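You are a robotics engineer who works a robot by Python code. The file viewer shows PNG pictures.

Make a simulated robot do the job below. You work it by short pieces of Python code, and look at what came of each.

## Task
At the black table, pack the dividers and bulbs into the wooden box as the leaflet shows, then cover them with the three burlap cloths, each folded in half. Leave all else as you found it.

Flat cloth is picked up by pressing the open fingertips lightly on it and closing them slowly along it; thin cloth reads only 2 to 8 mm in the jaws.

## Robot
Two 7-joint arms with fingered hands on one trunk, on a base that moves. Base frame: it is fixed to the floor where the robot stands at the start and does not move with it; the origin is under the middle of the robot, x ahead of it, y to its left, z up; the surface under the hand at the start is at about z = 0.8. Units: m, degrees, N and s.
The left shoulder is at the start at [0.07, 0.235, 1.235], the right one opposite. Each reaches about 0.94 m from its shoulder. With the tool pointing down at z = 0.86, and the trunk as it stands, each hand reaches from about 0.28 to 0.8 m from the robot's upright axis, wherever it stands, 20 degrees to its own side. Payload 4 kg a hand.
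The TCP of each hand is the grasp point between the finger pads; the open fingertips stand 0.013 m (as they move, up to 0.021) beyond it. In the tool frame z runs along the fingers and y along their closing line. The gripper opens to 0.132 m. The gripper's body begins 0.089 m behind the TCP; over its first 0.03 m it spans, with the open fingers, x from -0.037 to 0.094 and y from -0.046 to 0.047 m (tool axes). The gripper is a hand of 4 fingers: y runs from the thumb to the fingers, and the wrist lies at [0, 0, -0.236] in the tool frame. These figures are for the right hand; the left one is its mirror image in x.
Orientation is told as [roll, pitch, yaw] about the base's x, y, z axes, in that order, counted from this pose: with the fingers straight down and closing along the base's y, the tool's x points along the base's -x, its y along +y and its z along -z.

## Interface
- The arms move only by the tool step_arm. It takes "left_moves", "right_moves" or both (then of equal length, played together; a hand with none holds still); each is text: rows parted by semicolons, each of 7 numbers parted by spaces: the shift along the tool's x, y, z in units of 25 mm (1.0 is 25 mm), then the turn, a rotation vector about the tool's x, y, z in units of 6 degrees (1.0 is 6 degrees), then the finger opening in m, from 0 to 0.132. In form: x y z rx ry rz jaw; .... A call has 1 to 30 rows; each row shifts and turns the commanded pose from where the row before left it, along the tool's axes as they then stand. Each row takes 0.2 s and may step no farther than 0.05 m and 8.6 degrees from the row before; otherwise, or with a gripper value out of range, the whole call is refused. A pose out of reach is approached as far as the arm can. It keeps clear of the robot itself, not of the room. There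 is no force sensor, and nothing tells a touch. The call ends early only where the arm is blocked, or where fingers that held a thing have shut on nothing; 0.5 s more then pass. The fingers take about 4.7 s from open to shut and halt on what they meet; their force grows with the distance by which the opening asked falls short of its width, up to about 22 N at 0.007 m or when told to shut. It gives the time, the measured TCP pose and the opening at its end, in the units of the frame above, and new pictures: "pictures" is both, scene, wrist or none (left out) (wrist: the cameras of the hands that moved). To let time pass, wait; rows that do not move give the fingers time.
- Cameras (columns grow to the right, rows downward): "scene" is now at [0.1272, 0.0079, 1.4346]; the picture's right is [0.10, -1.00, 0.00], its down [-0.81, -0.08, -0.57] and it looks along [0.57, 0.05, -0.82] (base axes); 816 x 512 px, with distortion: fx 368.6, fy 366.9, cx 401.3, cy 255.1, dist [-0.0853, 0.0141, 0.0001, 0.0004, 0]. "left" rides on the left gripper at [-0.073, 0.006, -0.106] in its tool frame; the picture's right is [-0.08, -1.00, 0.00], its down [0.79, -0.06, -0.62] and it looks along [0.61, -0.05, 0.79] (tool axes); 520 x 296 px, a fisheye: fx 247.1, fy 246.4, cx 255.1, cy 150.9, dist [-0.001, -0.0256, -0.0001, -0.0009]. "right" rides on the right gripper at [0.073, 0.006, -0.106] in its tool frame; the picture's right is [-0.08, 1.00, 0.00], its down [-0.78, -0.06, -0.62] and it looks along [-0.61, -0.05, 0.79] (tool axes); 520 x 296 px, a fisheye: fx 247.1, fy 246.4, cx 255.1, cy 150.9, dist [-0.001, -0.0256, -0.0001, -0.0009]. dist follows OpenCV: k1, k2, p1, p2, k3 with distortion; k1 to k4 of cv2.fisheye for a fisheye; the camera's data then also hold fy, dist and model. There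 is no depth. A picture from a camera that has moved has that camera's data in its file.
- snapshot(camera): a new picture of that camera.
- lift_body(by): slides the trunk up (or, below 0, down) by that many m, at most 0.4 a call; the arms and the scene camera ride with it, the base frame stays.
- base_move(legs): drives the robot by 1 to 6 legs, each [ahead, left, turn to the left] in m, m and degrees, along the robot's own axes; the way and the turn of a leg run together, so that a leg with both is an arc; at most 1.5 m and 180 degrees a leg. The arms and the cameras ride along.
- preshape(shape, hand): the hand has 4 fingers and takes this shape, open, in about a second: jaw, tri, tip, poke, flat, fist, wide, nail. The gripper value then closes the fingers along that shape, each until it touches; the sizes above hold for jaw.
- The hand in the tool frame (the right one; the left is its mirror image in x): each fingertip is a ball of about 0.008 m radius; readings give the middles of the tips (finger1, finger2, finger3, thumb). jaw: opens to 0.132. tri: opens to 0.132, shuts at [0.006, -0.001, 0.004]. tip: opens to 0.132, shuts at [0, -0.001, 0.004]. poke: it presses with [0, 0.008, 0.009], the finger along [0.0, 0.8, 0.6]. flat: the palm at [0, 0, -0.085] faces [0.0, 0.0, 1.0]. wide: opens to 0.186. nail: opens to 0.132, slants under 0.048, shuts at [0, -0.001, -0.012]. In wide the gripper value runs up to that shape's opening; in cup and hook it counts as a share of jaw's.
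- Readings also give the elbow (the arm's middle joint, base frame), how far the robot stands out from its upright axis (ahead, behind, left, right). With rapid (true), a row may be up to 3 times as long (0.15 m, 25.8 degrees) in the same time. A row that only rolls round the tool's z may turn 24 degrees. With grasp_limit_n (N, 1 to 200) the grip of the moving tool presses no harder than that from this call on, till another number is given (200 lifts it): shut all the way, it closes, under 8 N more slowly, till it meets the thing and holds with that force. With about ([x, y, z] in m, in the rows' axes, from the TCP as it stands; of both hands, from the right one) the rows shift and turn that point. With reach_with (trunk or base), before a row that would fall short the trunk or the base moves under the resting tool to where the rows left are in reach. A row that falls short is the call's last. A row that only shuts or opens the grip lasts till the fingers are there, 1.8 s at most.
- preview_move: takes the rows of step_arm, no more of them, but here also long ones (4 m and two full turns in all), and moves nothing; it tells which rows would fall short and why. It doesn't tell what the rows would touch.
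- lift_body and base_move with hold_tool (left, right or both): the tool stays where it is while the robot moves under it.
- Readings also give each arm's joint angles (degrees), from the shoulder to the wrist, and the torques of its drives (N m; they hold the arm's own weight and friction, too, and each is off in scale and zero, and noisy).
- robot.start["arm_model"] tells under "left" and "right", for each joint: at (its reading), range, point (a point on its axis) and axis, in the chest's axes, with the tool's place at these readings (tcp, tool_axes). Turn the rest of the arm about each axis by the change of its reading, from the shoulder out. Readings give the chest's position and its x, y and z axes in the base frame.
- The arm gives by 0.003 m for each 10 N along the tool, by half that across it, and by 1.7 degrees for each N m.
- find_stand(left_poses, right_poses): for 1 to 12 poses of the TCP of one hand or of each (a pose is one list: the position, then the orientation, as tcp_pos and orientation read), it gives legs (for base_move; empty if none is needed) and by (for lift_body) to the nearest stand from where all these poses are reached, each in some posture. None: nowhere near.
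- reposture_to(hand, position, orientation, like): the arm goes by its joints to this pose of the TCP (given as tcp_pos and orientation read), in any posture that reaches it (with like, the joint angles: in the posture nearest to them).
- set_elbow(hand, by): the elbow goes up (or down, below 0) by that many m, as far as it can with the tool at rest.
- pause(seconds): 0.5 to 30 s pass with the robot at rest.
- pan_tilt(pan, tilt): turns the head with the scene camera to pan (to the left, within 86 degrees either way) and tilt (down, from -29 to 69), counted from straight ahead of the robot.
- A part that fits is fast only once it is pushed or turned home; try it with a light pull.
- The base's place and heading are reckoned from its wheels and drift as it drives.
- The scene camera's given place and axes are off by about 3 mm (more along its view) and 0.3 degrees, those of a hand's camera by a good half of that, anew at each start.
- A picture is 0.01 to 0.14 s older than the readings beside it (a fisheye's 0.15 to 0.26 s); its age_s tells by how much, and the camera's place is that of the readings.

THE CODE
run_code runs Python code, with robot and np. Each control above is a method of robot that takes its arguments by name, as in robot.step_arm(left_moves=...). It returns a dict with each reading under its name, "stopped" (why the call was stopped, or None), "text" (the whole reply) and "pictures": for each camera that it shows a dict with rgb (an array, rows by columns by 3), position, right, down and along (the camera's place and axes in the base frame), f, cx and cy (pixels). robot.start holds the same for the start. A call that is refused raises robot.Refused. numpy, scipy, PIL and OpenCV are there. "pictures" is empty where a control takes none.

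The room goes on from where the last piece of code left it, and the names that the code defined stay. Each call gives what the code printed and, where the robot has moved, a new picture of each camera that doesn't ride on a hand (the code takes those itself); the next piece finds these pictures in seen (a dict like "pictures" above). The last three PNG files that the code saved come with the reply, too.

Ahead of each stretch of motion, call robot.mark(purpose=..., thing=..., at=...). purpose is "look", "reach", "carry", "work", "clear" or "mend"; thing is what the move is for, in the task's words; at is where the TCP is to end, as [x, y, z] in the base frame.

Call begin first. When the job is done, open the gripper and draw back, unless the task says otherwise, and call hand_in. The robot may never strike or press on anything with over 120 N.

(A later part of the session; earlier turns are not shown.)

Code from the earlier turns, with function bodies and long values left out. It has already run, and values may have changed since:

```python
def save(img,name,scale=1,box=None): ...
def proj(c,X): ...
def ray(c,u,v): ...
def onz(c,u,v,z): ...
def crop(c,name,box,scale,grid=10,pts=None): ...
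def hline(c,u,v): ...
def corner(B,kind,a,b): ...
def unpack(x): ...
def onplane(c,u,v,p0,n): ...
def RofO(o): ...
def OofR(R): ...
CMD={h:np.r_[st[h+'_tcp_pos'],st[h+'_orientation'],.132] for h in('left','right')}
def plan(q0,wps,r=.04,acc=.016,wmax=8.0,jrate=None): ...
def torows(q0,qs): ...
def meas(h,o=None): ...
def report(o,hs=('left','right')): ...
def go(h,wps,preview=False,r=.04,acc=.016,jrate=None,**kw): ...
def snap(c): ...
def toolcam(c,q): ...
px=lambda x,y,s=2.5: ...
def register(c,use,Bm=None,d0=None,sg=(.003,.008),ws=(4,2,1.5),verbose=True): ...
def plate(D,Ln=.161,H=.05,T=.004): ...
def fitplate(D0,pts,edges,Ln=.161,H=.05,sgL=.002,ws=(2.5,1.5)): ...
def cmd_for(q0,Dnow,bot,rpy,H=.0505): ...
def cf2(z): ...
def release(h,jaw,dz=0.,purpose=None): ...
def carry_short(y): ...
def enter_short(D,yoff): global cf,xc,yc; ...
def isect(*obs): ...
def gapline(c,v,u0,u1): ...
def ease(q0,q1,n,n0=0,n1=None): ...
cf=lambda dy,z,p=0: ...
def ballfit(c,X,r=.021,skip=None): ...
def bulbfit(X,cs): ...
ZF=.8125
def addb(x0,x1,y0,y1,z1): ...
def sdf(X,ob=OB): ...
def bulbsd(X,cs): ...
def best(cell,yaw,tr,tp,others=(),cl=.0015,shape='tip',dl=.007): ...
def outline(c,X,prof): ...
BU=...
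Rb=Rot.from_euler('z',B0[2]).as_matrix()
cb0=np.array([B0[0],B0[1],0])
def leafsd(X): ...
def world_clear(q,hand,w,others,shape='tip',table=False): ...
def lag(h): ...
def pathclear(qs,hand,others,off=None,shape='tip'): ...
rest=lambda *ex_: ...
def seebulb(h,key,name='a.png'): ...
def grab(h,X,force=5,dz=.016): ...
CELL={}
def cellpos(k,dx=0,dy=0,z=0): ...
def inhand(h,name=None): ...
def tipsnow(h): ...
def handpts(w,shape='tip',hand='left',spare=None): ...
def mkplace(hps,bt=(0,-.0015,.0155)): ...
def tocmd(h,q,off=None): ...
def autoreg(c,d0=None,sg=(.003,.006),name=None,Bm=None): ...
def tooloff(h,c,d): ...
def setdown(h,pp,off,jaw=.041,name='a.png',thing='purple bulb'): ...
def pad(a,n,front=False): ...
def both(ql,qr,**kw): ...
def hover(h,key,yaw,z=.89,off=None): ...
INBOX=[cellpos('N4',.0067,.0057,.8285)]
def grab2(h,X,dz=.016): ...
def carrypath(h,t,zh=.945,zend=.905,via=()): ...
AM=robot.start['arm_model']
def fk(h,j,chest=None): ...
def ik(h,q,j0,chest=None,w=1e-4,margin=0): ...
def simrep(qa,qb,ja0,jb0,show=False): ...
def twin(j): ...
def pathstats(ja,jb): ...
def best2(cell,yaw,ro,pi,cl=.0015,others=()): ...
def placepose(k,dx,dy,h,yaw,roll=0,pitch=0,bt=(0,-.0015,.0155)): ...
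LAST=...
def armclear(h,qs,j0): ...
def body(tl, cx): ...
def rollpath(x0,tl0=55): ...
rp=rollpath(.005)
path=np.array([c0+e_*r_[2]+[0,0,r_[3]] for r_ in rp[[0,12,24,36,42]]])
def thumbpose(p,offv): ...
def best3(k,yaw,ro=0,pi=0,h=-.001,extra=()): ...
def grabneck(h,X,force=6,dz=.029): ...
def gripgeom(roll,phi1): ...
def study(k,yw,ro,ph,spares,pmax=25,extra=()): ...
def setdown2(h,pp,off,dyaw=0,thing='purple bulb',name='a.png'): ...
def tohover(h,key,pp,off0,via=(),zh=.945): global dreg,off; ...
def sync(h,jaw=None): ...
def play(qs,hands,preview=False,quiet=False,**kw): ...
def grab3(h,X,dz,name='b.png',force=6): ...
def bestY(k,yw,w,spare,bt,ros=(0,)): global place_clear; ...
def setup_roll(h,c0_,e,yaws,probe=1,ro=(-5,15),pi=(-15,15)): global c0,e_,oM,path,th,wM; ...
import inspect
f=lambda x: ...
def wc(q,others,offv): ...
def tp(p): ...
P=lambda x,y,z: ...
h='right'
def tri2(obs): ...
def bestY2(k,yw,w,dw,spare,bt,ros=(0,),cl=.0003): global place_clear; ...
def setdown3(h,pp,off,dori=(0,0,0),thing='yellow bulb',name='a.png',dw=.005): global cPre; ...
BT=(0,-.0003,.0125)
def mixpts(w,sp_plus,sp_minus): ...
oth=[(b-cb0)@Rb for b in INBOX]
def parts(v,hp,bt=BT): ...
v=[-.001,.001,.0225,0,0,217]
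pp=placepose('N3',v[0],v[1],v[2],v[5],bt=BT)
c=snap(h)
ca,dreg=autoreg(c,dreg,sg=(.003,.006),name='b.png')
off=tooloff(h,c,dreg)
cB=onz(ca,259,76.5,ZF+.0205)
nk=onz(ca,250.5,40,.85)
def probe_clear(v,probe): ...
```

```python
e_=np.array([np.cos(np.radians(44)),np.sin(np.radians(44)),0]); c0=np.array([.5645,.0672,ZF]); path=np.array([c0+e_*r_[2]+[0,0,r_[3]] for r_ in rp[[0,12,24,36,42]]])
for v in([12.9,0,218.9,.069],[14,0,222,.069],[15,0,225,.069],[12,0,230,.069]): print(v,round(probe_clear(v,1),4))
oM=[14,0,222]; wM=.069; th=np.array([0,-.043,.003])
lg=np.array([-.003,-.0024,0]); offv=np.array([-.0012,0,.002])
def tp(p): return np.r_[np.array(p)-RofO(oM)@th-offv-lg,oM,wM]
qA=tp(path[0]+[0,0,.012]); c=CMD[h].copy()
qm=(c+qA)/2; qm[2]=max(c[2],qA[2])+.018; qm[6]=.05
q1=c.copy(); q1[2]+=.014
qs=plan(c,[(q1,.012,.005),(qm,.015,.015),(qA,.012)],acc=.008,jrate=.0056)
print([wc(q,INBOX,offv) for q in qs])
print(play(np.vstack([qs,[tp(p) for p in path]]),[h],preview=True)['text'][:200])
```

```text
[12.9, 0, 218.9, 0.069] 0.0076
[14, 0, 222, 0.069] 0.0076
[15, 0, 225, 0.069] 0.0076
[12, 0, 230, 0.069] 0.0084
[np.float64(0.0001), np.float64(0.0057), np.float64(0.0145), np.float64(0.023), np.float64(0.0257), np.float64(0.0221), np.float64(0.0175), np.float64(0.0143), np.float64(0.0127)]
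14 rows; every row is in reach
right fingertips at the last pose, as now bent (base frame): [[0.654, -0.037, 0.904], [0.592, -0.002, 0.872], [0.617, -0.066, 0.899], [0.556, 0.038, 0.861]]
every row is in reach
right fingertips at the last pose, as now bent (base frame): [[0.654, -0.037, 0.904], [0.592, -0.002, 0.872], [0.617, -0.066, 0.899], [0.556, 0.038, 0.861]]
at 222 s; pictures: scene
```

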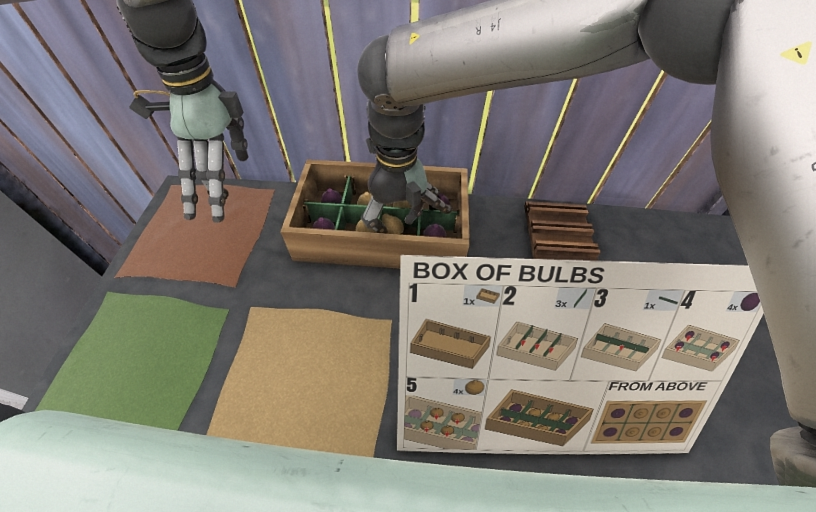

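```python
robot.mark(purpose='mend',thing='yellow bulb',at=tp(path[-1])[:3].round(3).tolist())
o=play(qs,[h]); print(o['right_fingertips'])
c=snap(h); ca,dreg=autoreg(c,np.r_[offv,.005,-.008,-.003],sg=(.002,.005),name='b.png'); off=tooloff(h,c,dreg); print(off,lag(h))
tipw=meas(h)[:3]+off+RofO(meas(h)[3:6])@(np.array(o['right_fingertips'][3])); print('thumb',tipw.round(4),'want',(path[0]+[0,0,.012]).round(4))
crop(c,'a.png',(90,30,290,200),5,grid=0,pts=proj(ca,[tipw,np.r_[c0[:2],.833],*path]))
```

```text
9 rows
t 224.0 stopped None chest [0.0047, 0.002, 1.1741]
right meas [0.5959, 0.04, 0.8867, 14.1, 0.4, -137.9, 0.0678] 
   cmd [0.5997, 0.0426, 0.8861, 14.0, 0.0, 222.0, 0.069] 
   elbow [0.3801, -0.1289, 1.293] joints [114.2, -13.6, -127.2, 70.8, -66.0, 24.8, -139.6] tq [21.65, 4.31, 5.95, -4.91, -0.05, -0.31, -0.12]
[[0.0233, 0.1026, -0.0116], [-0.0007, 0.0417, 0.0048], [-0.0232, 0.0984, -0.008], [0.0003, -0.0436, 0.0032]]
reg [-0.0017 -0.0019  0.0019  0.005  -0.0061 -0.0051] [('iF', 21, -0.3), ('iN', 33, 0.1), ('iR', 51, 0.1), ('oF', 21, 0.2), ('oN', 33, -0.2), ('oR', 51, -0.1)]
[-0.00141985 -0.00118146  0.00130241] [-0.00382901 -0.00260662  0.00058647]
thumb [0.5669 0.0699 0.8743] want [0.5681 0.0707 0.8748]
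at 224 s; pictures: scene, b.png, a.png
```

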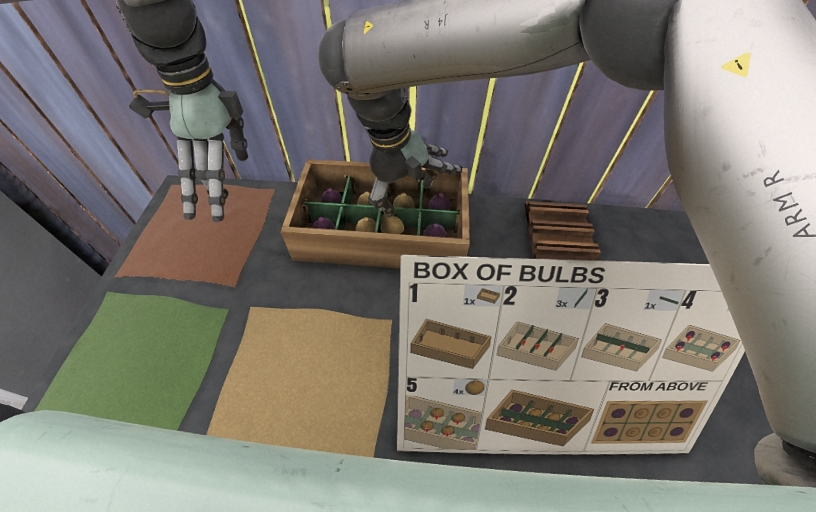

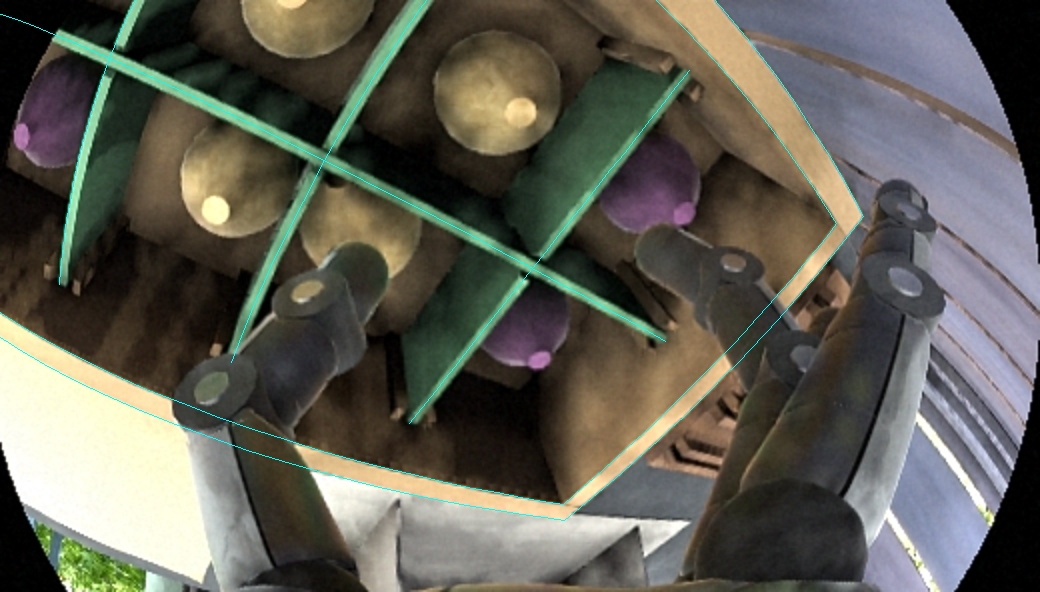

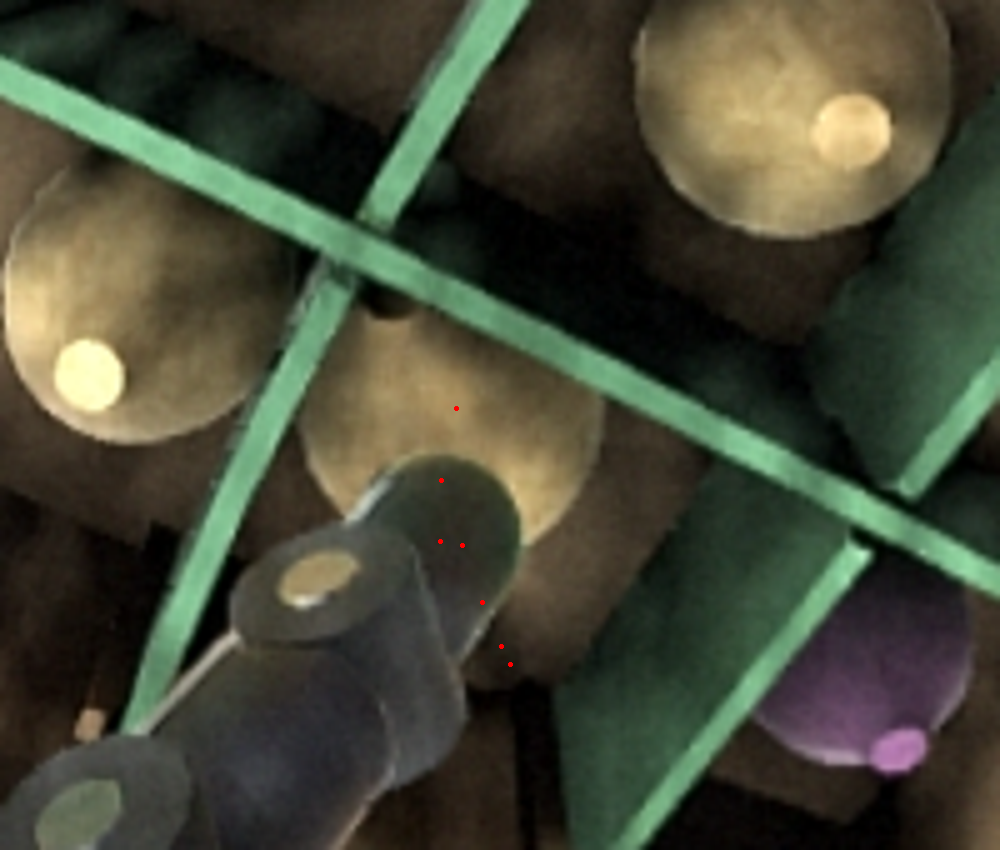

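```python
offv=offv+(tipw-(path[0]+[0,0,.012])); lg0=lag(h).copy()
o=go(h,[(tp(path[0]-[0,0,.0013]),.006)],acc=.005); print(lag(h)-lg0)
```

```text
4 rows
t 225.0 stopped None chest [0.0037, 0.002, 1.1742]
right meas [0.5963, 0.0408, 0.876, 13.8, 0.4, -137.9, 0.0676] 
   cmd [0.6009, 0.0434, 0.8733, 14.0, 0.0, 222.0, 0.069] 
   elbow [0.383, -0.1281, 1.2849] joints [112.9, -13.9, -127.8, 70.1, -65.2, 24.3, -139.6] tq [18.06, 2.72, 4.74, -4.72, -0.02, -0.21, -0.23]
[-7.50168741e-04  7.69406755e-06  2.07963858e-03]
at 225 s; pictures: scene
```

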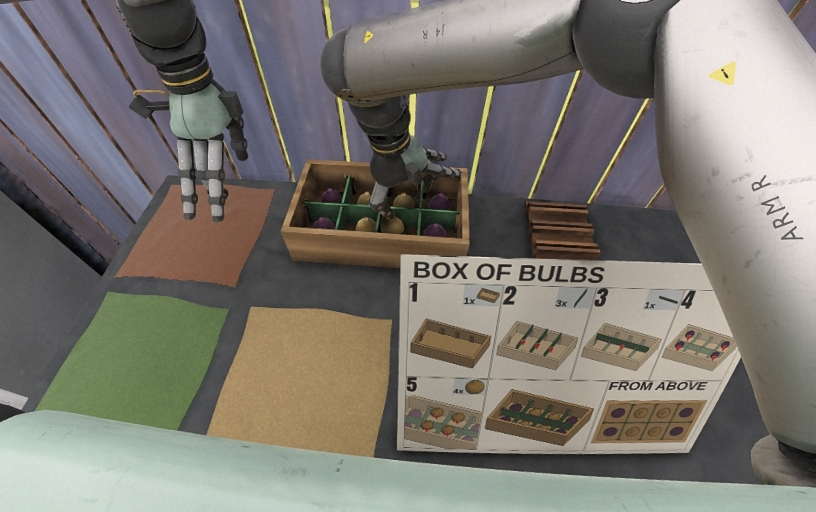

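```python
dzs=[-.0008,-.0003,.0007,.0015]
o=go(h,[(tp(p+[0,0,d]),.004,.002) for p,d in zip(path[1:],dzs)],acc=.004); print(lag(h)-lg0)
c=snap(h); save(c['rgb'],'a.png',2); ca,dreg=autoreg(c,dreg,sg=(.003,.006))
```

```text
10 rows
t 227.4 stopped None chest [0.0037, 0.0018, 1.174]
right meas [0.5738, 0.0192, 0.8743, 13.6, 0.4, -137.9, 0.0693] 
   cmd [0.578, 0.0213, 0.8726, 14.0, 0.0, 222.0, 0.069] 
   elbow [0.387, -0.1578, 1.298] joints [114.4, -8.7, -125.6, 80.0, -65.0, 20.3, -135.9] tq [19.71, 2.8, 5.48, -4.16, 0.15, -0.53, -0.09]
[-0.00034602  0.00052597  0.0011501 ]
reg [-0.0012 -0.0023  0.002   0.0052 -0.008  -0.0052] [('iF', 12, -0.2), ('iN', 30, 0.2), ('iR', 51, 0.1), ('oF', 12, 0.2), ('oN', 30, -0.2), ('oR', 49, -0.1)]
at 228 s; pictures: scene, a.png
```

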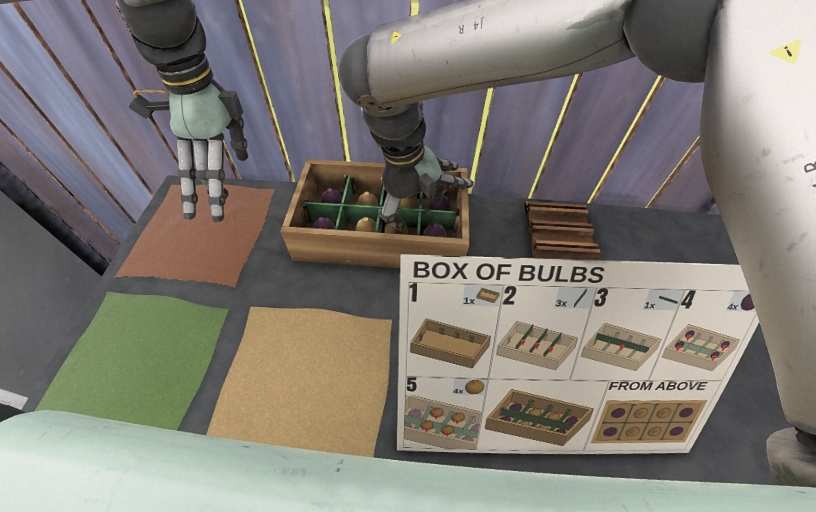

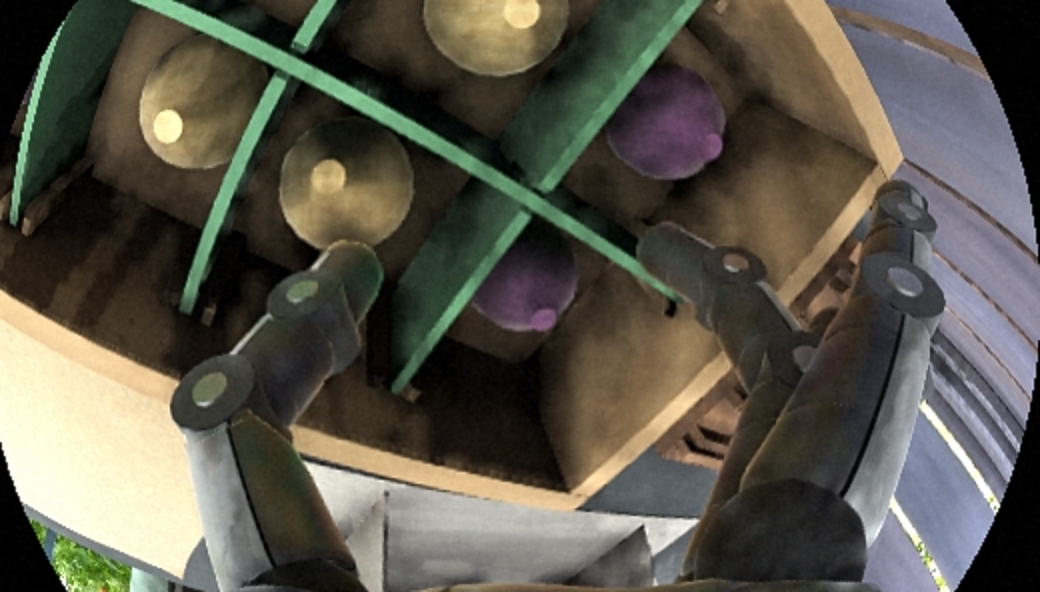

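```python
cB=onz(ca,173.2,92.5,.8325); 
for z in(.853,.856,.859):
    nk=onz(ca,164.3,88,z); d=nk-cB; print(cB.round(4),nk.round(4),np.linalg.norm(d).round(4),np.degrees(np.arctan2(np.linalg.norm(d[:2]),d[2])).round(),np.degrees(np.arctan2(d[1],d[0])).round())
off=tooloff(h,c,dreg); tipw=meas(h)[:3]+off+RofO(meas(h)[3:6])@(np.array(o['right_fingertips'][3])); print('thumb',tipw.round(4),(tipw-cB).round(4),np.linalg.norm(tipw-cB))
crop(c,'a.png',(120,40,240,160),7,grid=10,pts=proj(ca,[tipw,cB]))
```

```text
[0.5565 0.0597 0.8325] [0.5642 0.0681 0.853 ] 0.0235 29.0 48.0
[0.5565 0.0597 0.8325] [0.5653 0.0684 0.856 ] 0.0266 28.0 45.0
[0.5565 0.0597 0.8325] [0.5665 0.0687 0.859 ] 0.0297 27.0 42.0
thumb [0.5442 0.0495 0.8605] [-0.0123 -0.0102  0.028 ] 0.032235469314722445
at 228 s; pictures: a.png
```

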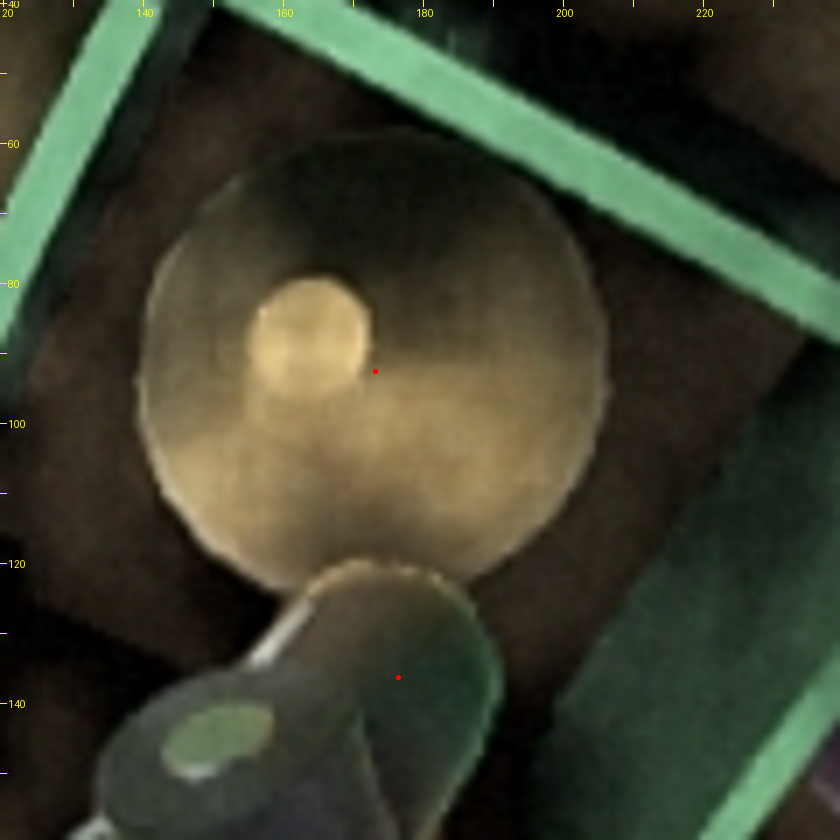

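```python
ph=np.radians([0,6,12,18,23]); tht=np.radians(30)+.71*ph; base=np.r_[cB[:2],0]
path=np.array([base-e_*(.0195*p+.0322*np.sin(t))+[0,0,.8325-.0035*p+.0322*np.cos(t)] for p,t in zip(ph,tht)]); path+=tipw-path[0]; print(path.round(4))
def clr(ori,p):
    R=RofO(ori); P,Rr,I=handpts(wM,spare=.1,hand='right'); i0=np.where(I==1)[0][0]; X=p+(P-P[i0])@R.T
    d=np.minimum(sdf((X-cb0)@Rb),bulbsd(X,INBOX))-Rr; return [int(1e4*d[I==k].min())/10 for k in range(5)]
for ori in([14,0,222],[20,0,222],[25,0,222],[20,0,214],[20,-5,218],[20,5,218]): print(ori,clr(ori,path[-1]))
```

```text
[[0.5442 0.0495 0.8605]
 [0.5413 0.0467 0.8589]
 [0.5384 0.0439 0.8571]
 [0.5357 0.0412 0.8552]
 [0.5334 0.0391 0.8535]]
[14, 0, 222] [2.5, -2.6, 8.0, 8.9, 59.5]
[20, 0, 222] [11.2, -6.4, 22.4, 20.2, 57.3]
[25, 0, 222] [18.2, -10.2, 34.4, 30.7, 55.0]
[20, 0, 214] [12.9, -3.5, 19.6, 23.0, 57.4]
[20, -5, 218] [11.1, -2.9, 18.9, 22.1, 59.4]
[20, 5, 218] [11.9, -7.1, 21.4, 20.7, 55.1]
at 228 s; pictures: none, as the robot has not moved
```

```python
for ori in([14,0,212],[14,-4,214],[15,-6,214],[16,-6,208],[16,0,205],[17,-5,205],[15,-8,220]): print(ori,clr(ori,path[-1]),clr((np.array(ori)+oM)/2,path[2]))
```

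```text
[14, 0, 212] [6.1, 0.9, 5.6, 16.3, 59.0] [6.2, 4.9, 9.7, 12.5, 64.3]
[14, -4, 214] [4.0, 2.2, 3.9, 14.8, 61.4] [6.1, 5.5, 9.8, 12.1, 65.6]
[15, -6, 214] [5.0, 2.5, 5.3, 15.7, 62.2] [6.9, 5.7, 10.9, 13.1, 66.0]
[16, -6, 208] [10.4, 4.7, 7.6, 20.5, 61.9] [7.6, 6.6, 10.6, 15.5, 65.8]
[16, 0, 205] [8.0, 2.6, 11.2, 22.0, 58.4] [7.9, 5.6, 11.6, 16.1, 63.9]
[17, -5, 205] [10.2, 5.0, 10.6, 23.1, 61.1] [8.5, 6.7, 11.7, 17.0, 65.3]
[15, -8, 220] [3.8, 1.0, 7.7, 12.0, 63.0] [7.0, 5.1, 13.8, 12.3, 66.6]
at 228 s; pictures: none, as the robot has not moved
```

```python
c=CMD[h].copy(); tip_c=c[:3]+RofO(c[3:6])@th; o0=np.array(oM,float); o1=np.array([16,-5,208.])
wps=[]
for i in range(1,5):
    ori=o0+(o1-o0)*i/4; p=tip_c+path[i]-path[0]-[0,0,min(.0006*i+.0004,.0015)]
    wps.append((np.r_[p-RofO(ori)@th,ori,wM],.003,.001))
o=go(h,wps,acc=.004); print(lag(h)-lg0)
c=snap(h); save(c['rgb'],'a.png',2); ca,dreg=autoreg(c,dreg,sg=(.003,.006))
```

```text
11 rows
t 233.8 stopped None chest [0.0045, 0.0021, 1.174]
right meas [0.5566, 0.0035, 0.8652, 15.7, -4.5, -152.0, 0.0679] 
   cmd [0.5599, 0.0062, 0.8654, 16.0, -5.0, 208.0, 0.069] 
   elbow [0.3869, -0.1371, 1.2809] joints [111.8, -12.3, -126.5, 74.2, -72.4, 26.0, -127.7] tq [20.62, 3.27, 6.23, -4.79, -0.56, -0.05, -0.19]
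[ 5.38999270e-04 -4.47344649e-05 -7.59698046e-04]
reg [-0.      0.0016  0.0041  0.0053 -0.0065  0.0018] [('iN', 30, 0.0), ('iR', 48, 0.0), ('oN', 30, -0.0), ('oR', 51, -0.1)]
at 234 s; pictures: scene, a.png
```

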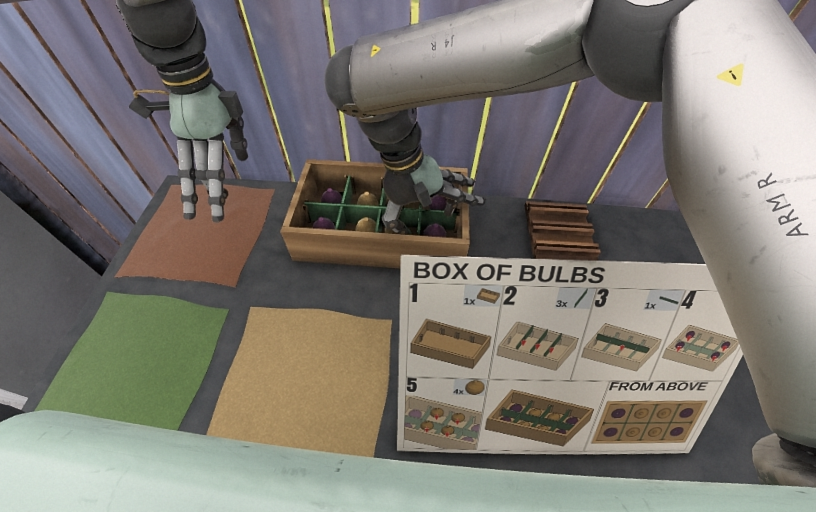

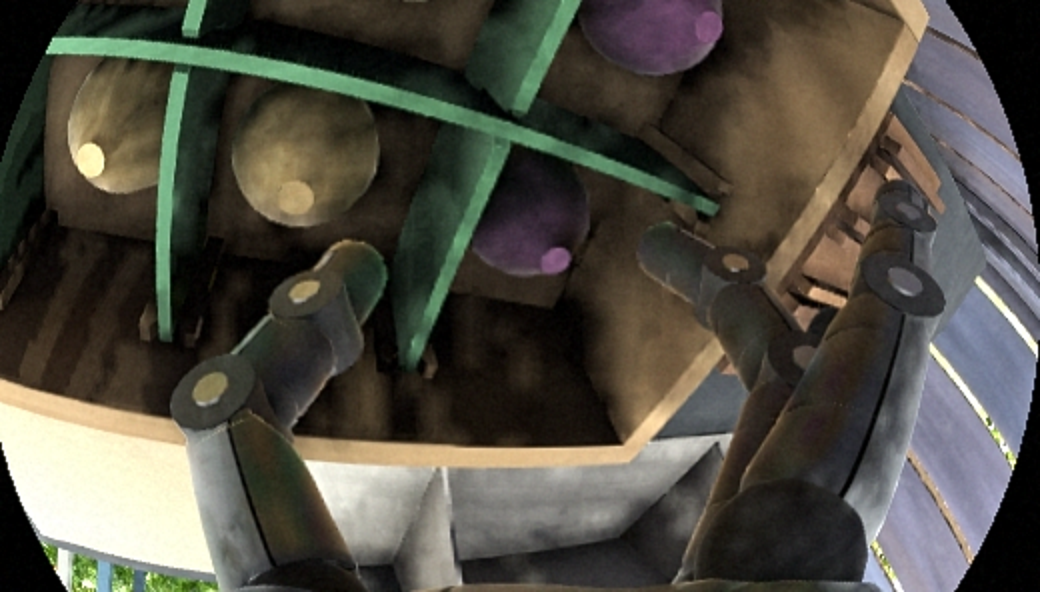

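```python
print(onz(ca,153,76.5,.8315).round(4),onz(ca,148,98.5,.859).round(4))
INBOX.append(np.r_[onz(ca,153,76.5,.8315)[:2],.8285])
print(AM['left']['range'],AM['right']['range'])
print(LAST['text'][-1500:])
```

```text
[0.5606 0.0623 0.8315] [0.5603 0.0625 0.859 ]
[[-66.0, 170.0], [-23.0, 147.0], [-147.0, 147.0], [2.0, 144.0], [-84.0, 84.0], [-115.0, 115.0], [-172.0, 172.0]] [[-66.0, 170.0], [-23.0, 147.0], [-147.0, 147.0], [2.0, 144.0], [-84.0, 84.0], [-115.0, 115.0], [-172.0, 172.0]]
time_s: 233.8
left_tcp_pos: [0.53, 0.3108, 0.9897]
left_orientation: [0.2, -0.2, 90.2]
left_opening: 0.0698
left_shape: tip
left_fingertips: [[-0.0225, 0.0987, -0.0081], [-0.0001, 0.0423, 0.0059], [0.0232, 0.102, -0.0122], [0.0002, -0.0452, 0.0034]]
left_joint angles: [131.9, 44.1, -128.4, 101.2, -78.0, 26.6, -39.9]
left_joint torques: [16.52, -3.65, 6.91, -3.65, 0.01, 0.15, -0.12]
left_elbow: [0.2809, 0.4598, 1.3379]
right_tcp_pos: [0.5566, 0.0035, 0.8652]
right_orientation: [15.7, -4.5, -152.0]
right_opening: 0.0679
right_shape: tip
right_fingertips: [[0.0233, 0.1026, -0.0116], [-0.0007, 0.0417, 0.0048], [-0.0232, 0.0984, -0.008], [0.0, -0.0436, 0.003]]
right_joint angles: [111.8, -12.3, -126.5, 74.2, -72.4, 26.0, -127.7]
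right_joint torques: [20.62, 3.27, 6.23, -4.79, -0.56, -0.05, -0.19]
right_elbow: [0.3869, -0.1371, 1.2809]
right joints allow a turn about the tool's z of: [300.0, -50.0]
trunk travel left (down, up): [-0.654, 0.286]
robot x, y, heading: [-0.0015, 0.0018, -0.1]
stands out: [0.65, 0.29, 0.55, 0.3]
chest position: [0.0045, 0.0021, 1.174]
chest axes: [[1.0, 0.0, -0.0038], [0.0, 1.0, -0.0017], [0.0038, 0.0017, 1.0]]
head pan, tilt: [5.5, 54.7]
at 234 s; pictures: none, as the robot has not moved
```

```python
JL0=np.array(LAST['left_joint angles']); JR0=np.array([113.4,21.9,-120.8,95.1,-66,19.4,-25.4])
def rel(q,st):
    q=np.array(q,float).copy(); a=np.radians(st[2]); d=q[:2]-st[:2]; q[0]=np.cos(a)*d[0]+np.sin(a)*d[1]; q[1]=-np.sin(a)*d[0]+np.cos(a)*d[1]; q[5]-=st[2]; return q
def reach(hh,q,cz=1.174,margin=3):
    j,e=ik(hh,np.array(q),JL0 if hh=='left' else JR0,chest=[.0045,0,cz],margin=margin); return e,j
for cz in(1.174,1.234):
  for z in(.815,1.03):
    print('chest',cz,'z',z,'right arm; columns y=-0.1..0.3')
    for x in np.arange(.25,.81,.05):
        print('%.2f'%x,''.join('#' if reach('right',[x,y,z,0,0,75],cz)[0]<.001 else '.' for y in np.arange(-.1,.31,.025)))
```

```text
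chest 1.174 z 0.815 right arm; columns y=-0.1..0.3
0.25 ...########......
0.30 ############.....
0.35 ############.....
0.40 ############.....
0.45 ############.....
0.50 ###########......
0.55 ##########.......
0.60 #########........
0.65 #######..........
0.70 ###..............
0.75 .................
0.80 .................
chest 1.174 z 1.03 right arm; columns y=-0.1..0.3
0.25 ...##########....
0.30 .############....
0.35 #############....
0.40 ############.....
0.45 ############.....
0.50 ###########......
0.55 ##########.......
0.60 ########.........
0.65 ######...........
0.70 .................
0.75 .................
0.80 .................
chest 1.234 z 0.815 right arm; columns y=-0.1..0.3
0.25 ###########......
0.30 ############.....
0.35 ############.....
0.40 ############.....
0.45 ############.....
0.50 ###########......
0.55 ##########.......
0.60 ########.........
0.65 ######...........
0.70 #................
0.75 .................
0.80 .................
chest 1.234 z 1.03 right arm; columns y=-0.1..0.3
0.25 ....########.....
0.30 ..##########.....
0.35 #############....
0.40 ############.....
0.45 ############.....
0.50 ###########......
0.55 ##########.......
0.60 #########........
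0.65 #######..........
0.70 #................
0.75 .................
0.80 .................
at 234 s; pictures: none, as the robot has not moved
```

```python
c=CMD['right']
qr=plan(c,[(np.r_[c[:2]+[.002,0],.89,c[3:]],.012,.006),(np.r_[c[:2]+[.005,.005],.96,8,-2,195,.069],.03,.03),([.57,.08,1.0,0,0,90,.069],.04)],acc=.012)
c=CMD['left']
ql=plan(c,[([.45,.66,.98,0,0,90,.069],.045,.06),([.40,.72,.93,0,0,90,.069],.04)],acc=.012)
print(len(qr),len(ql),[wc(q,INBOX,np.array([-.001,0,.002])) for q in qr[:6]])
n=max(len(ql),len(qr)); Q=np.c_[pad(ql,n),pad(qr,n)]
print(play(Q,['left','right'],preview=True)['text'][:100])
```

```text
21 14 [np.float64(0.0075), np.float64(0.0098), np.float64(0.0188), np.float64(0.0297), np.float64(0.0529), np.float64(0.0702)]
21 rows; left hand would fall short: row 7, 8, 9, 10, 11, 12, 13 (row 7: joint 3, 5 at its end (1 is at the shoulder); short by 0.021 m and 0.0 degrees; another posture of the arm reaches the last pose; with reach_with the robot looks for a place from which the rows are in reach)
left fingertips at the last pose, as now bent (base frame): [[0.302, 0.743, 0.938], [0.358, 0.72, 0.925], [0.298, 0.697, 0.942], [0.445, 0.72, 0.926]]
right fingertips at the last pose, as now bent (base frame): [[0.463, 0.054, 1.011], [0.524, 0.077, 0.995], [0.468, 0.1, 1.008], [0.61, 0.077, 0.997]]
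left hand would fall short: row 7, 8, 9, 10, 11, 12, 13 (row 7: joint 3, 5 at its end (1 is at the s
at 234 s; pictures: scene
```

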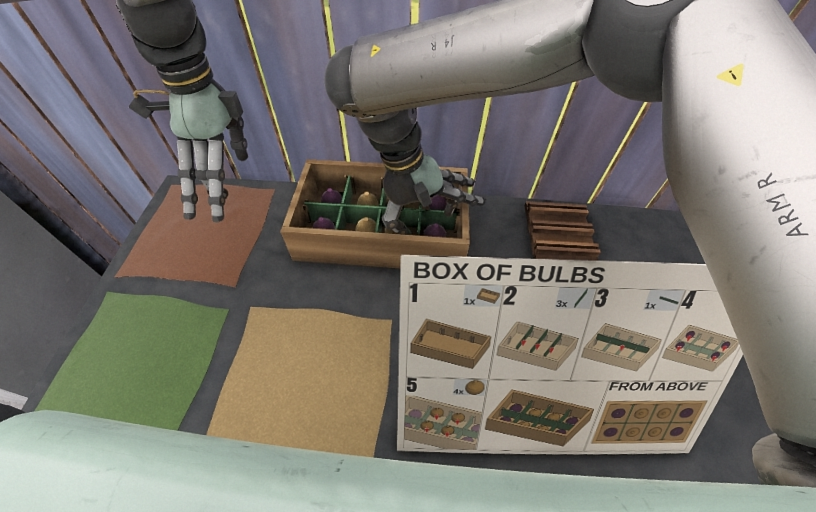

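```python
def keyposes(lean=30,xf=.70):
    K={}
    K['brown']=([.555,.55,.815,0,0,90],[.555,.38,.815,0,0,90]); K['brownup']=([.555,.55,1.01,0,0,90],[.555,.38,1.01,0,0,90])
    K['green']=([.2625,.55,.815,0,0,90],[.2625,.38,.815,0,0,90]); K['greenup']=([.30,.53,1.01,0,0,90],[.30,.36,1.01,0,0,90])
    K['tan']=([.2675,.26,.815,0,0,90],None); K['tan2']=([.2675,.32,.815,0,0,90],[.2675,.15,.815,0,0,90]); K['tanup']=([.32,.32,1.01,0,0,90],[.32,.15,1.01,0,0,90])
    K['far']=([xf,.177,1.0,-lean,0,90],[xf,.007,1.0,-lean,0,90]); K['farlow']=([xf,.177,.965,-lean,0,90],[xf,.007,.965,-lean,0,90]); K['lay']=([.565,.177,.895,-20,0,90],[.565,.007,.895,-20,0,90])
    return K
print(RofO([-30,0,90])[:,2])
def marg(hh,q,cz):
    best=-1
    for m in(12,6,2):
        e,j=reach(hh,q,cz,m)
        if e<.0008: return m
    return -int(e*1000)
for S in([-.03,.28,0],[-.03,.24,4],[-.02,.2,8]):
  for cz in(1.2,1.25,1.3):
    print(S,cz,{k:tuple(marg(hh,rel(q,np.array(S)),cz) for hh,q in zip(('left','right'),v) if q) for k,v in keyposes().items()})
```

```text
[ 5.00000000e-01 -1.11022302e-16 -8.66025404e-01]
[-0.03, 0.28, 0] 1.2 {'brown': (12, 6), 'brownup': (12, 2), 'green': (-13, 12), 'greenup': (-16, 12), 'tan': (12,), 'tan2': (6, 2), 'tanup': (12, 2), 'far': (6, 12), 'farlow': (6, 12), 'lay': (12, 12)}
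[-0.03, 0.28, 0] 1.25 {'brown': (12, 2), 'brownup': (12, 6), 'green': (2, 12), 'greenup': (-20, 12), 'tan': (12,), 'tan2': (12, 6), 'tanup': (12, 2), 'far': (6, 12), 'farlow': (6, 12), 'lay': (12, 12)}
[-0.03, 0.28, 0] 1.3 {'brown': (12, -5), 'brownup': (12, 6), 'green': (6, 12), 'greenup': (-16, 12), 'tan': (12,), 'tan2': (12, 12), 'tanup': (12, 2), 'far': (6, 12), 'farlow': (6, 12), 'lay': (12, 12)}
[-0.03, 0.24, 4] 1.2 {'brown': (12, 2), 'brownup': (12, 2), 'green': (2, 6), 'greenup': (2, 12), 'tan': (12,), 'tan2': (6, 2), 'tanup': (12, 2), 'far': (6, 12), 'farlow': (6, 12), 'lay': (12, 12)}
[-0.03, 0.24, 4] 1.25 {'brown': (12, 0), 'brownup': (12, 2), 'green': (6, 6), 'greenup': (-3, 12), 'tan': (12,), 'tan2': (12, 6), 'tanup': (12, 2), 'far': (6, 12), 'farlow': (6, 12), 'lay': (12, 12)}
[-0.03, 0.24, 4] 1.3 {'brown': (12, -8), 'brownup': (12, 6), 'green': (12, 6), 'greenup': (2, 12), 'tan': (12,), 'tan2': (12, 12), 'tanup': (12, 2), 'far': (6, 12), 'farlow': (6, 12), 'lay': (12, 12)}
[-0.02, 0.2, 8] 1.2 {'brown': (12, 2), 'brownup': (12, 2), 'green': (6, 6), 'greenup': (2, 12), 'tan': (12,), 'tan2': (6, 2), 'tanup': (6, 2), 'far': (6, 12), 'farlow': (12, 12), 'lay': (12, 12)}
[-0.02, 0.2, 8] 1.25 {'brown': (12, -1), 'brownup': (12, 2), 'green': (6, 6), 'greenup': (2, 12), 'tan': (12,), 'tan2': (12, 6), 'tanup': (6, 2), 'far': (12, 12), 'farlow': (12, 12), 'lay': (12, 12)}
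[-0.02, 0.2, 8] 1.3 {'brown': (12, -8), 'brownup': (12, 6), 'green': (12, 6), 'greenup': (2, 12), 'tan': (12,), 'tan2': (12, 12), 'tanup': (6, 2), 'far': (12, 12), 'farlow': (12, 12), 'lay': (12, 12)}
at 234 s; pictures: none, as the robot has not moved
```

```python
robot.mark(purpose='clear',thing='yellow bulb',at=[.557,.004,.925])
m0={k:meas(k) for k in CMD}
LAST=robot.lift_body(by=.06)
for k in CMD: CMD[k][2]+=.06
report(LAST)
```

```text
t 235.1 stopped None chest [0.005, 0.0022, 1.2341]
left meas [0.5305, 0.3112, 1.049, 0.2, -0.1, 90.2, 0.0698] 
   cmd [0.53, 0.31, 1.05, 0.0, 0.0, 90.0, 0.069] 
   elbow [0.2811, 0.46, 1.3978] joints [132.0, 44.2, -128.6, 101.3, -77.7, 26.6, -39.8] tq [16.3, -3.84, 7.26, -3.62, -0.14, 0.21, -0.08]
right meas [0.5563, 0.0038, 0.9248, 15.7, -4.6, -152.0, 0.0679] 
   cmd [0.5599, 0.0062, 0.9254, 16.0, -5.0, 208.0, 0.069] 
   elbow [0.3871, -0.136, 1.341] joints [111.9, -12.4, -126.7, 74.4, -72.2, 26.2, -127.5] tq [21.33, 3.53, 6.26, -4.37, -0.5, -0.02, -0.19]
at 235 s; pictures: scene
```

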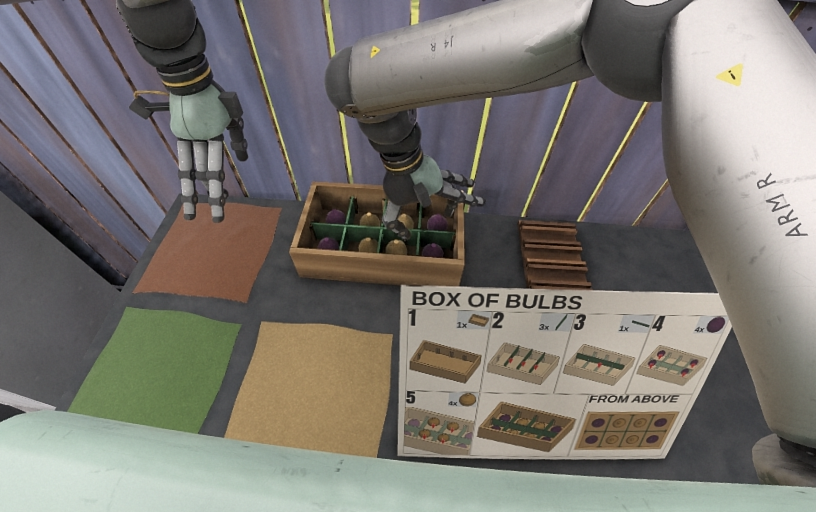

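```python
c=CMD['right']
qr=plan(c,[([.57,.08,1.0,0,0,90,.069],.04)],acc=.012)
c=CMD['left']
for tgt,mid in(([.45,.70,.89,0,0,90,.069],[.49,.55,.92,0,0,90,.069]),([.42,.71,.88,0,0,90,.069],[.47,.55,.9,0,0,90,.069])):
    ql=plan(c,[(mid,.045,.1),(tgt,.04)],acc=.012)
    n=max(len(ql),len(qr)); Q=np.c_[pad(ql,n),pad(qr,n)]
    play(Q,['left','right'],preview=True); print(pathclear(ql,'left',INBOX),pathclear(qr,'right',INBOX))
```

```text
19 rows; every row is in reach
left fingertips at the last pose, as now bent (base frame): [[0.352, 0.723, 0.898], [0.408, 0.7, 0.885], [0.348, 0.677, 0.902], [0.495, 0.7, 0.886]]
right fingertips at the last pose, as now bent (base frame): [[0.463, 0.055, 1.011], [0.524, 0.078, 0.995], [0.468, 0.101, 1.008], [0.61, 0.077, 0.997]]
(154, 1, 14) (29, 0, 19)
19 rows; every row is in reach
left fingertips at the last pose, as now bent (base frame): [[0.322, 0.733, 0.888], [0.378, 0.71, 0.875], [0.318, 0.687, 0.892], [0.465, 0.71, 0.876]]
right fingertips at the last pose, as now bent (base frame): [[0.463, 0.055, 1.011], [0.524, 0.078, 0.995], [0.468, 0.101, 1.008], [0.61, 0.077, 0.997]]
(152, 1, 15) (29, 0, 19)
at 235 s; pictures: scene
```

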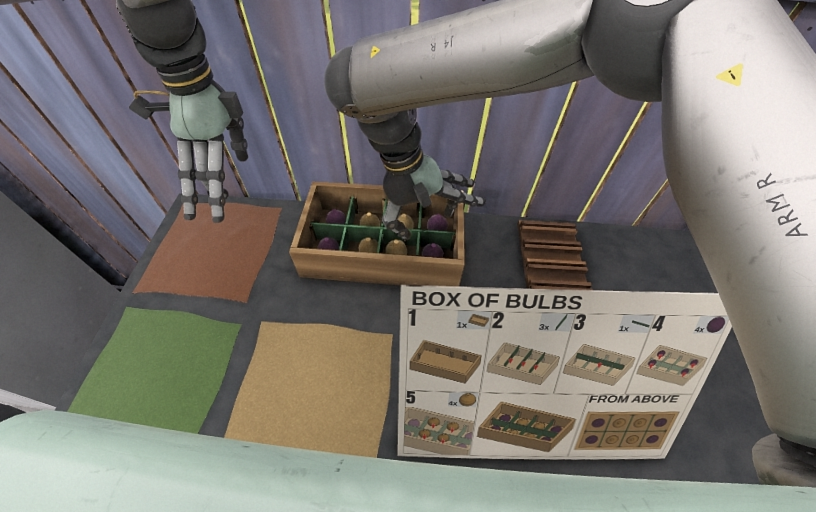

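```python
robot.mark(purpose='look',thing='table legs beside the burlap cloths',at=[.42,.71,.88])
o=play(Q,['left','right']); cL=snap('left'); save(cL['rgb'],'a.png',2); cR=snap('right'); save(cR['rgb'],'b.png',2)
```

```text
19 rows
t 239.9 stopped None chest [0.0039, 0.0032, 1.2343]
left meas [0.4198, 0.7105, 0.8798, 0.0, 0.0, 90.3, 0.0698] 
   cmd [0.42, 0.71, 0.88, 0.0, 0.0, 90.0, 0.069] 
   elbow [0.1741, 0.5681, 1.254] joints [112.0, 76.7, -130.1, 60.2, -75.8, 13.4, -106.2] tq [11.11, -6.0, 6.37, -2.06, -0.07, -0.07, -0.15]
right meas [0.566, 0.0776, 1.0002, -0.3, -0.2, 89.8, 0.0679] 
   cmd [0.57, 0.08, 1.0, 0.0, 0.0, 90.0, 0.069] 
   elbow [0.3851, -0.1593, 1.3621] joints [114.3, -8.0, -115.3, 68.7, -71.2, 32.2, -12.9] tq [21.73, 2.48, 7.34, -3.98, 0.11, 0.12, -0.26]
at 240 s; pictures: scene, a.png, b.png
```

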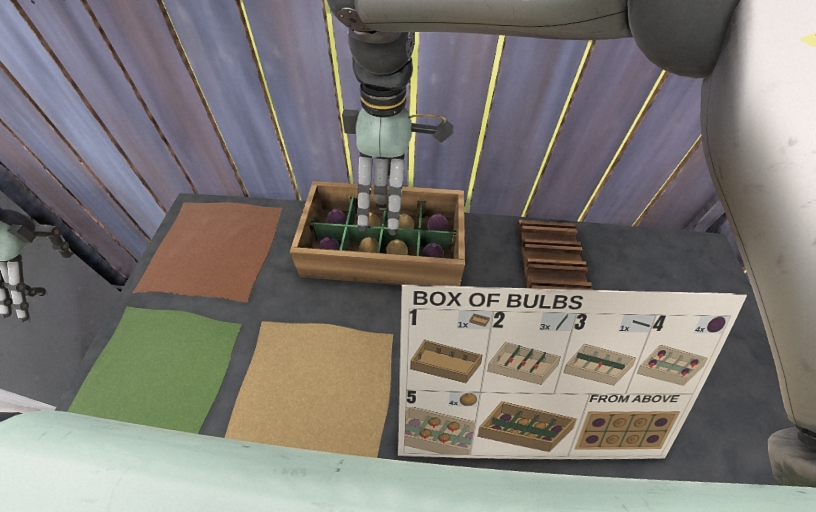

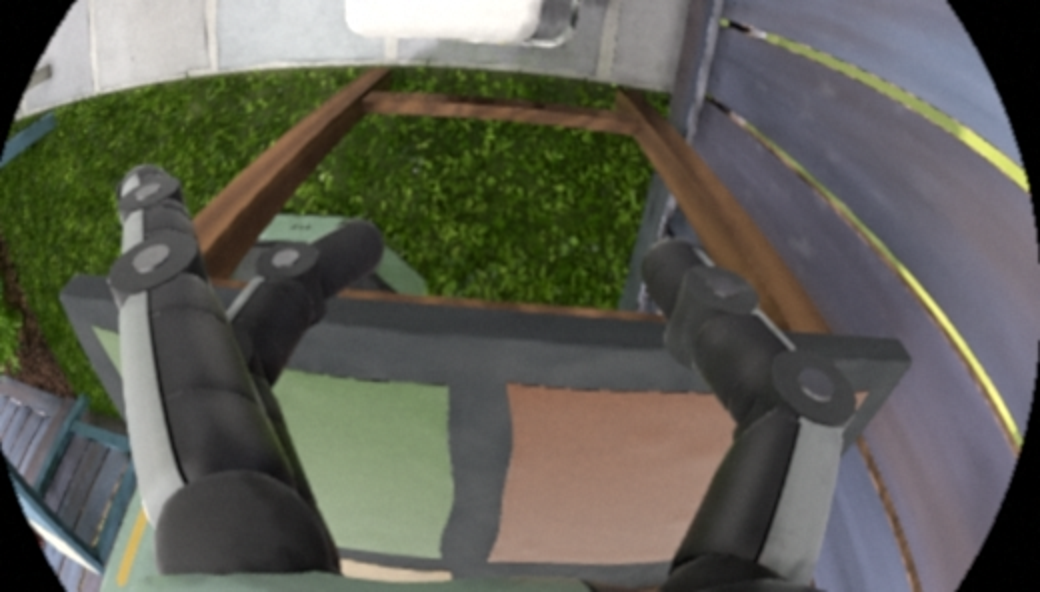

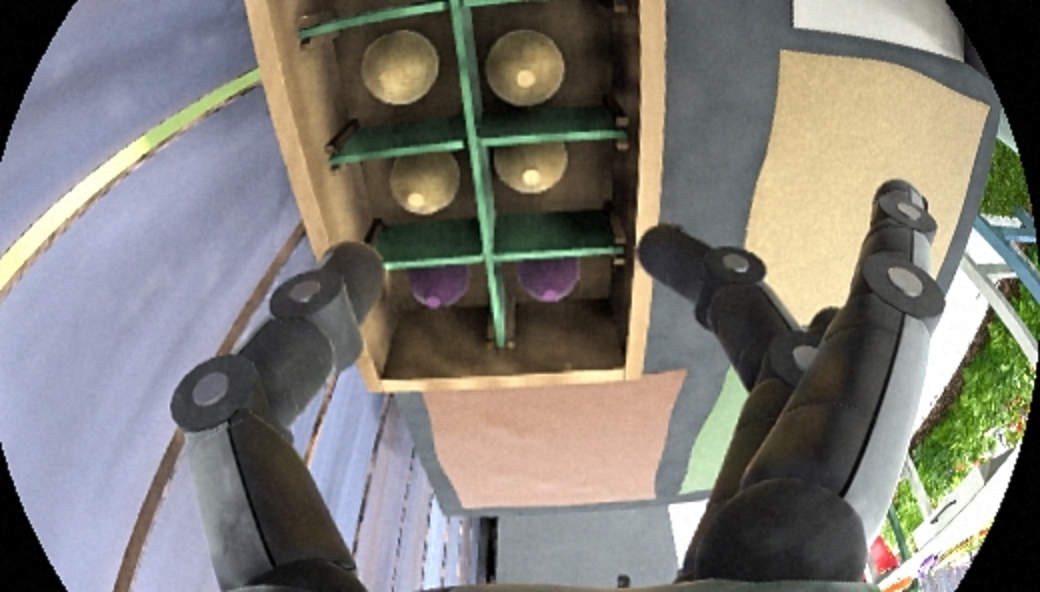

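```python
cs=snap('scene')
def bear(c,u,v):
    d=ray(c,u,v); return np.array(c['position'])[:2],d[:2]/np.linalg.norm(d[:2])
def cross2(a,b):
    t=np.linalg.solve(np.c_[a[1],-b[1]],b[0]-a[0]); return (a[0]+a[1]*t[0]).round(3)
print('far edge',cross2(bear(cs,60,243),bear(cR,249,275)),'near edge',cross2(bear(cs,30,400),bear(cR,337,270)))
print('floor: leg feet',onz(cL,187,36,0).round(3),onz(cL,313,46,0).round(3))
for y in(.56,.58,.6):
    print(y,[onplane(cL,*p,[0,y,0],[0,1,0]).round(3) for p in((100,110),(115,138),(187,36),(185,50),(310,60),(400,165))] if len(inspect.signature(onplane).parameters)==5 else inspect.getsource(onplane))
for z in(.2,.3,.4): print('base z',z,[onz(cL,*p,z).round(3) for p in((140,107),(185,112),(205,133),(214,146))])
crop(cL,'a.png',(60,0,330,170),4,grid=10); crop(cs,'b.png',(0,150,220,430),4,grid=10); crop(cR,'c.png',(200,230,460,296),4,grid=10)
```

```text
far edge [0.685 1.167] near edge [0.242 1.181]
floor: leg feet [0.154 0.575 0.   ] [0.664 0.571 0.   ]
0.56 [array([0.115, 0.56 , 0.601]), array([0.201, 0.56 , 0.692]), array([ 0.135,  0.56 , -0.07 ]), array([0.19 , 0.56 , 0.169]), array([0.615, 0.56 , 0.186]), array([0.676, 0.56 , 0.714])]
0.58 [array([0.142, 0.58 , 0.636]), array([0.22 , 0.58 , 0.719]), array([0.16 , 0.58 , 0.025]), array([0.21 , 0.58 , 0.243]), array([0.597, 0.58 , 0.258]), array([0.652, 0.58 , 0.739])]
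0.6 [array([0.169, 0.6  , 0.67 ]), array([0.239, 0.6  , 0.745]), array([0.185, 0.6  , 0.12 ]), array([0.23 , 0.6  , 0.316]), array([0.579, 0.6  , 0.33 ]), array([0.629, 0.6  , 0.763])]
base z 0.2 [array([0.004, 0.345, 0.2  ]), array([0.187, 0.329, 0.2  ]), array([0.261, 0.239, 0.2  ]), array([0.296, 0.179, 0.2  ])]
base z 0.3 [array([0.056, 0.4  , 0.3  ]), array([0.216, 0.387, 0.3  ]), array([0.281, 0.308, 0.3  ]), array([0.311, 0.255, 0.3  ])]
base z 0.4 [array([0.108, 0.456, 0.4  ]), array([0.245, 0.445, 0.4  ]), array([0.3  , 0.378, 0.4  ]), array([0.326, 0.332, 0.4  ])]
at 240 s; pictures: a.png, b.png, c.png
```

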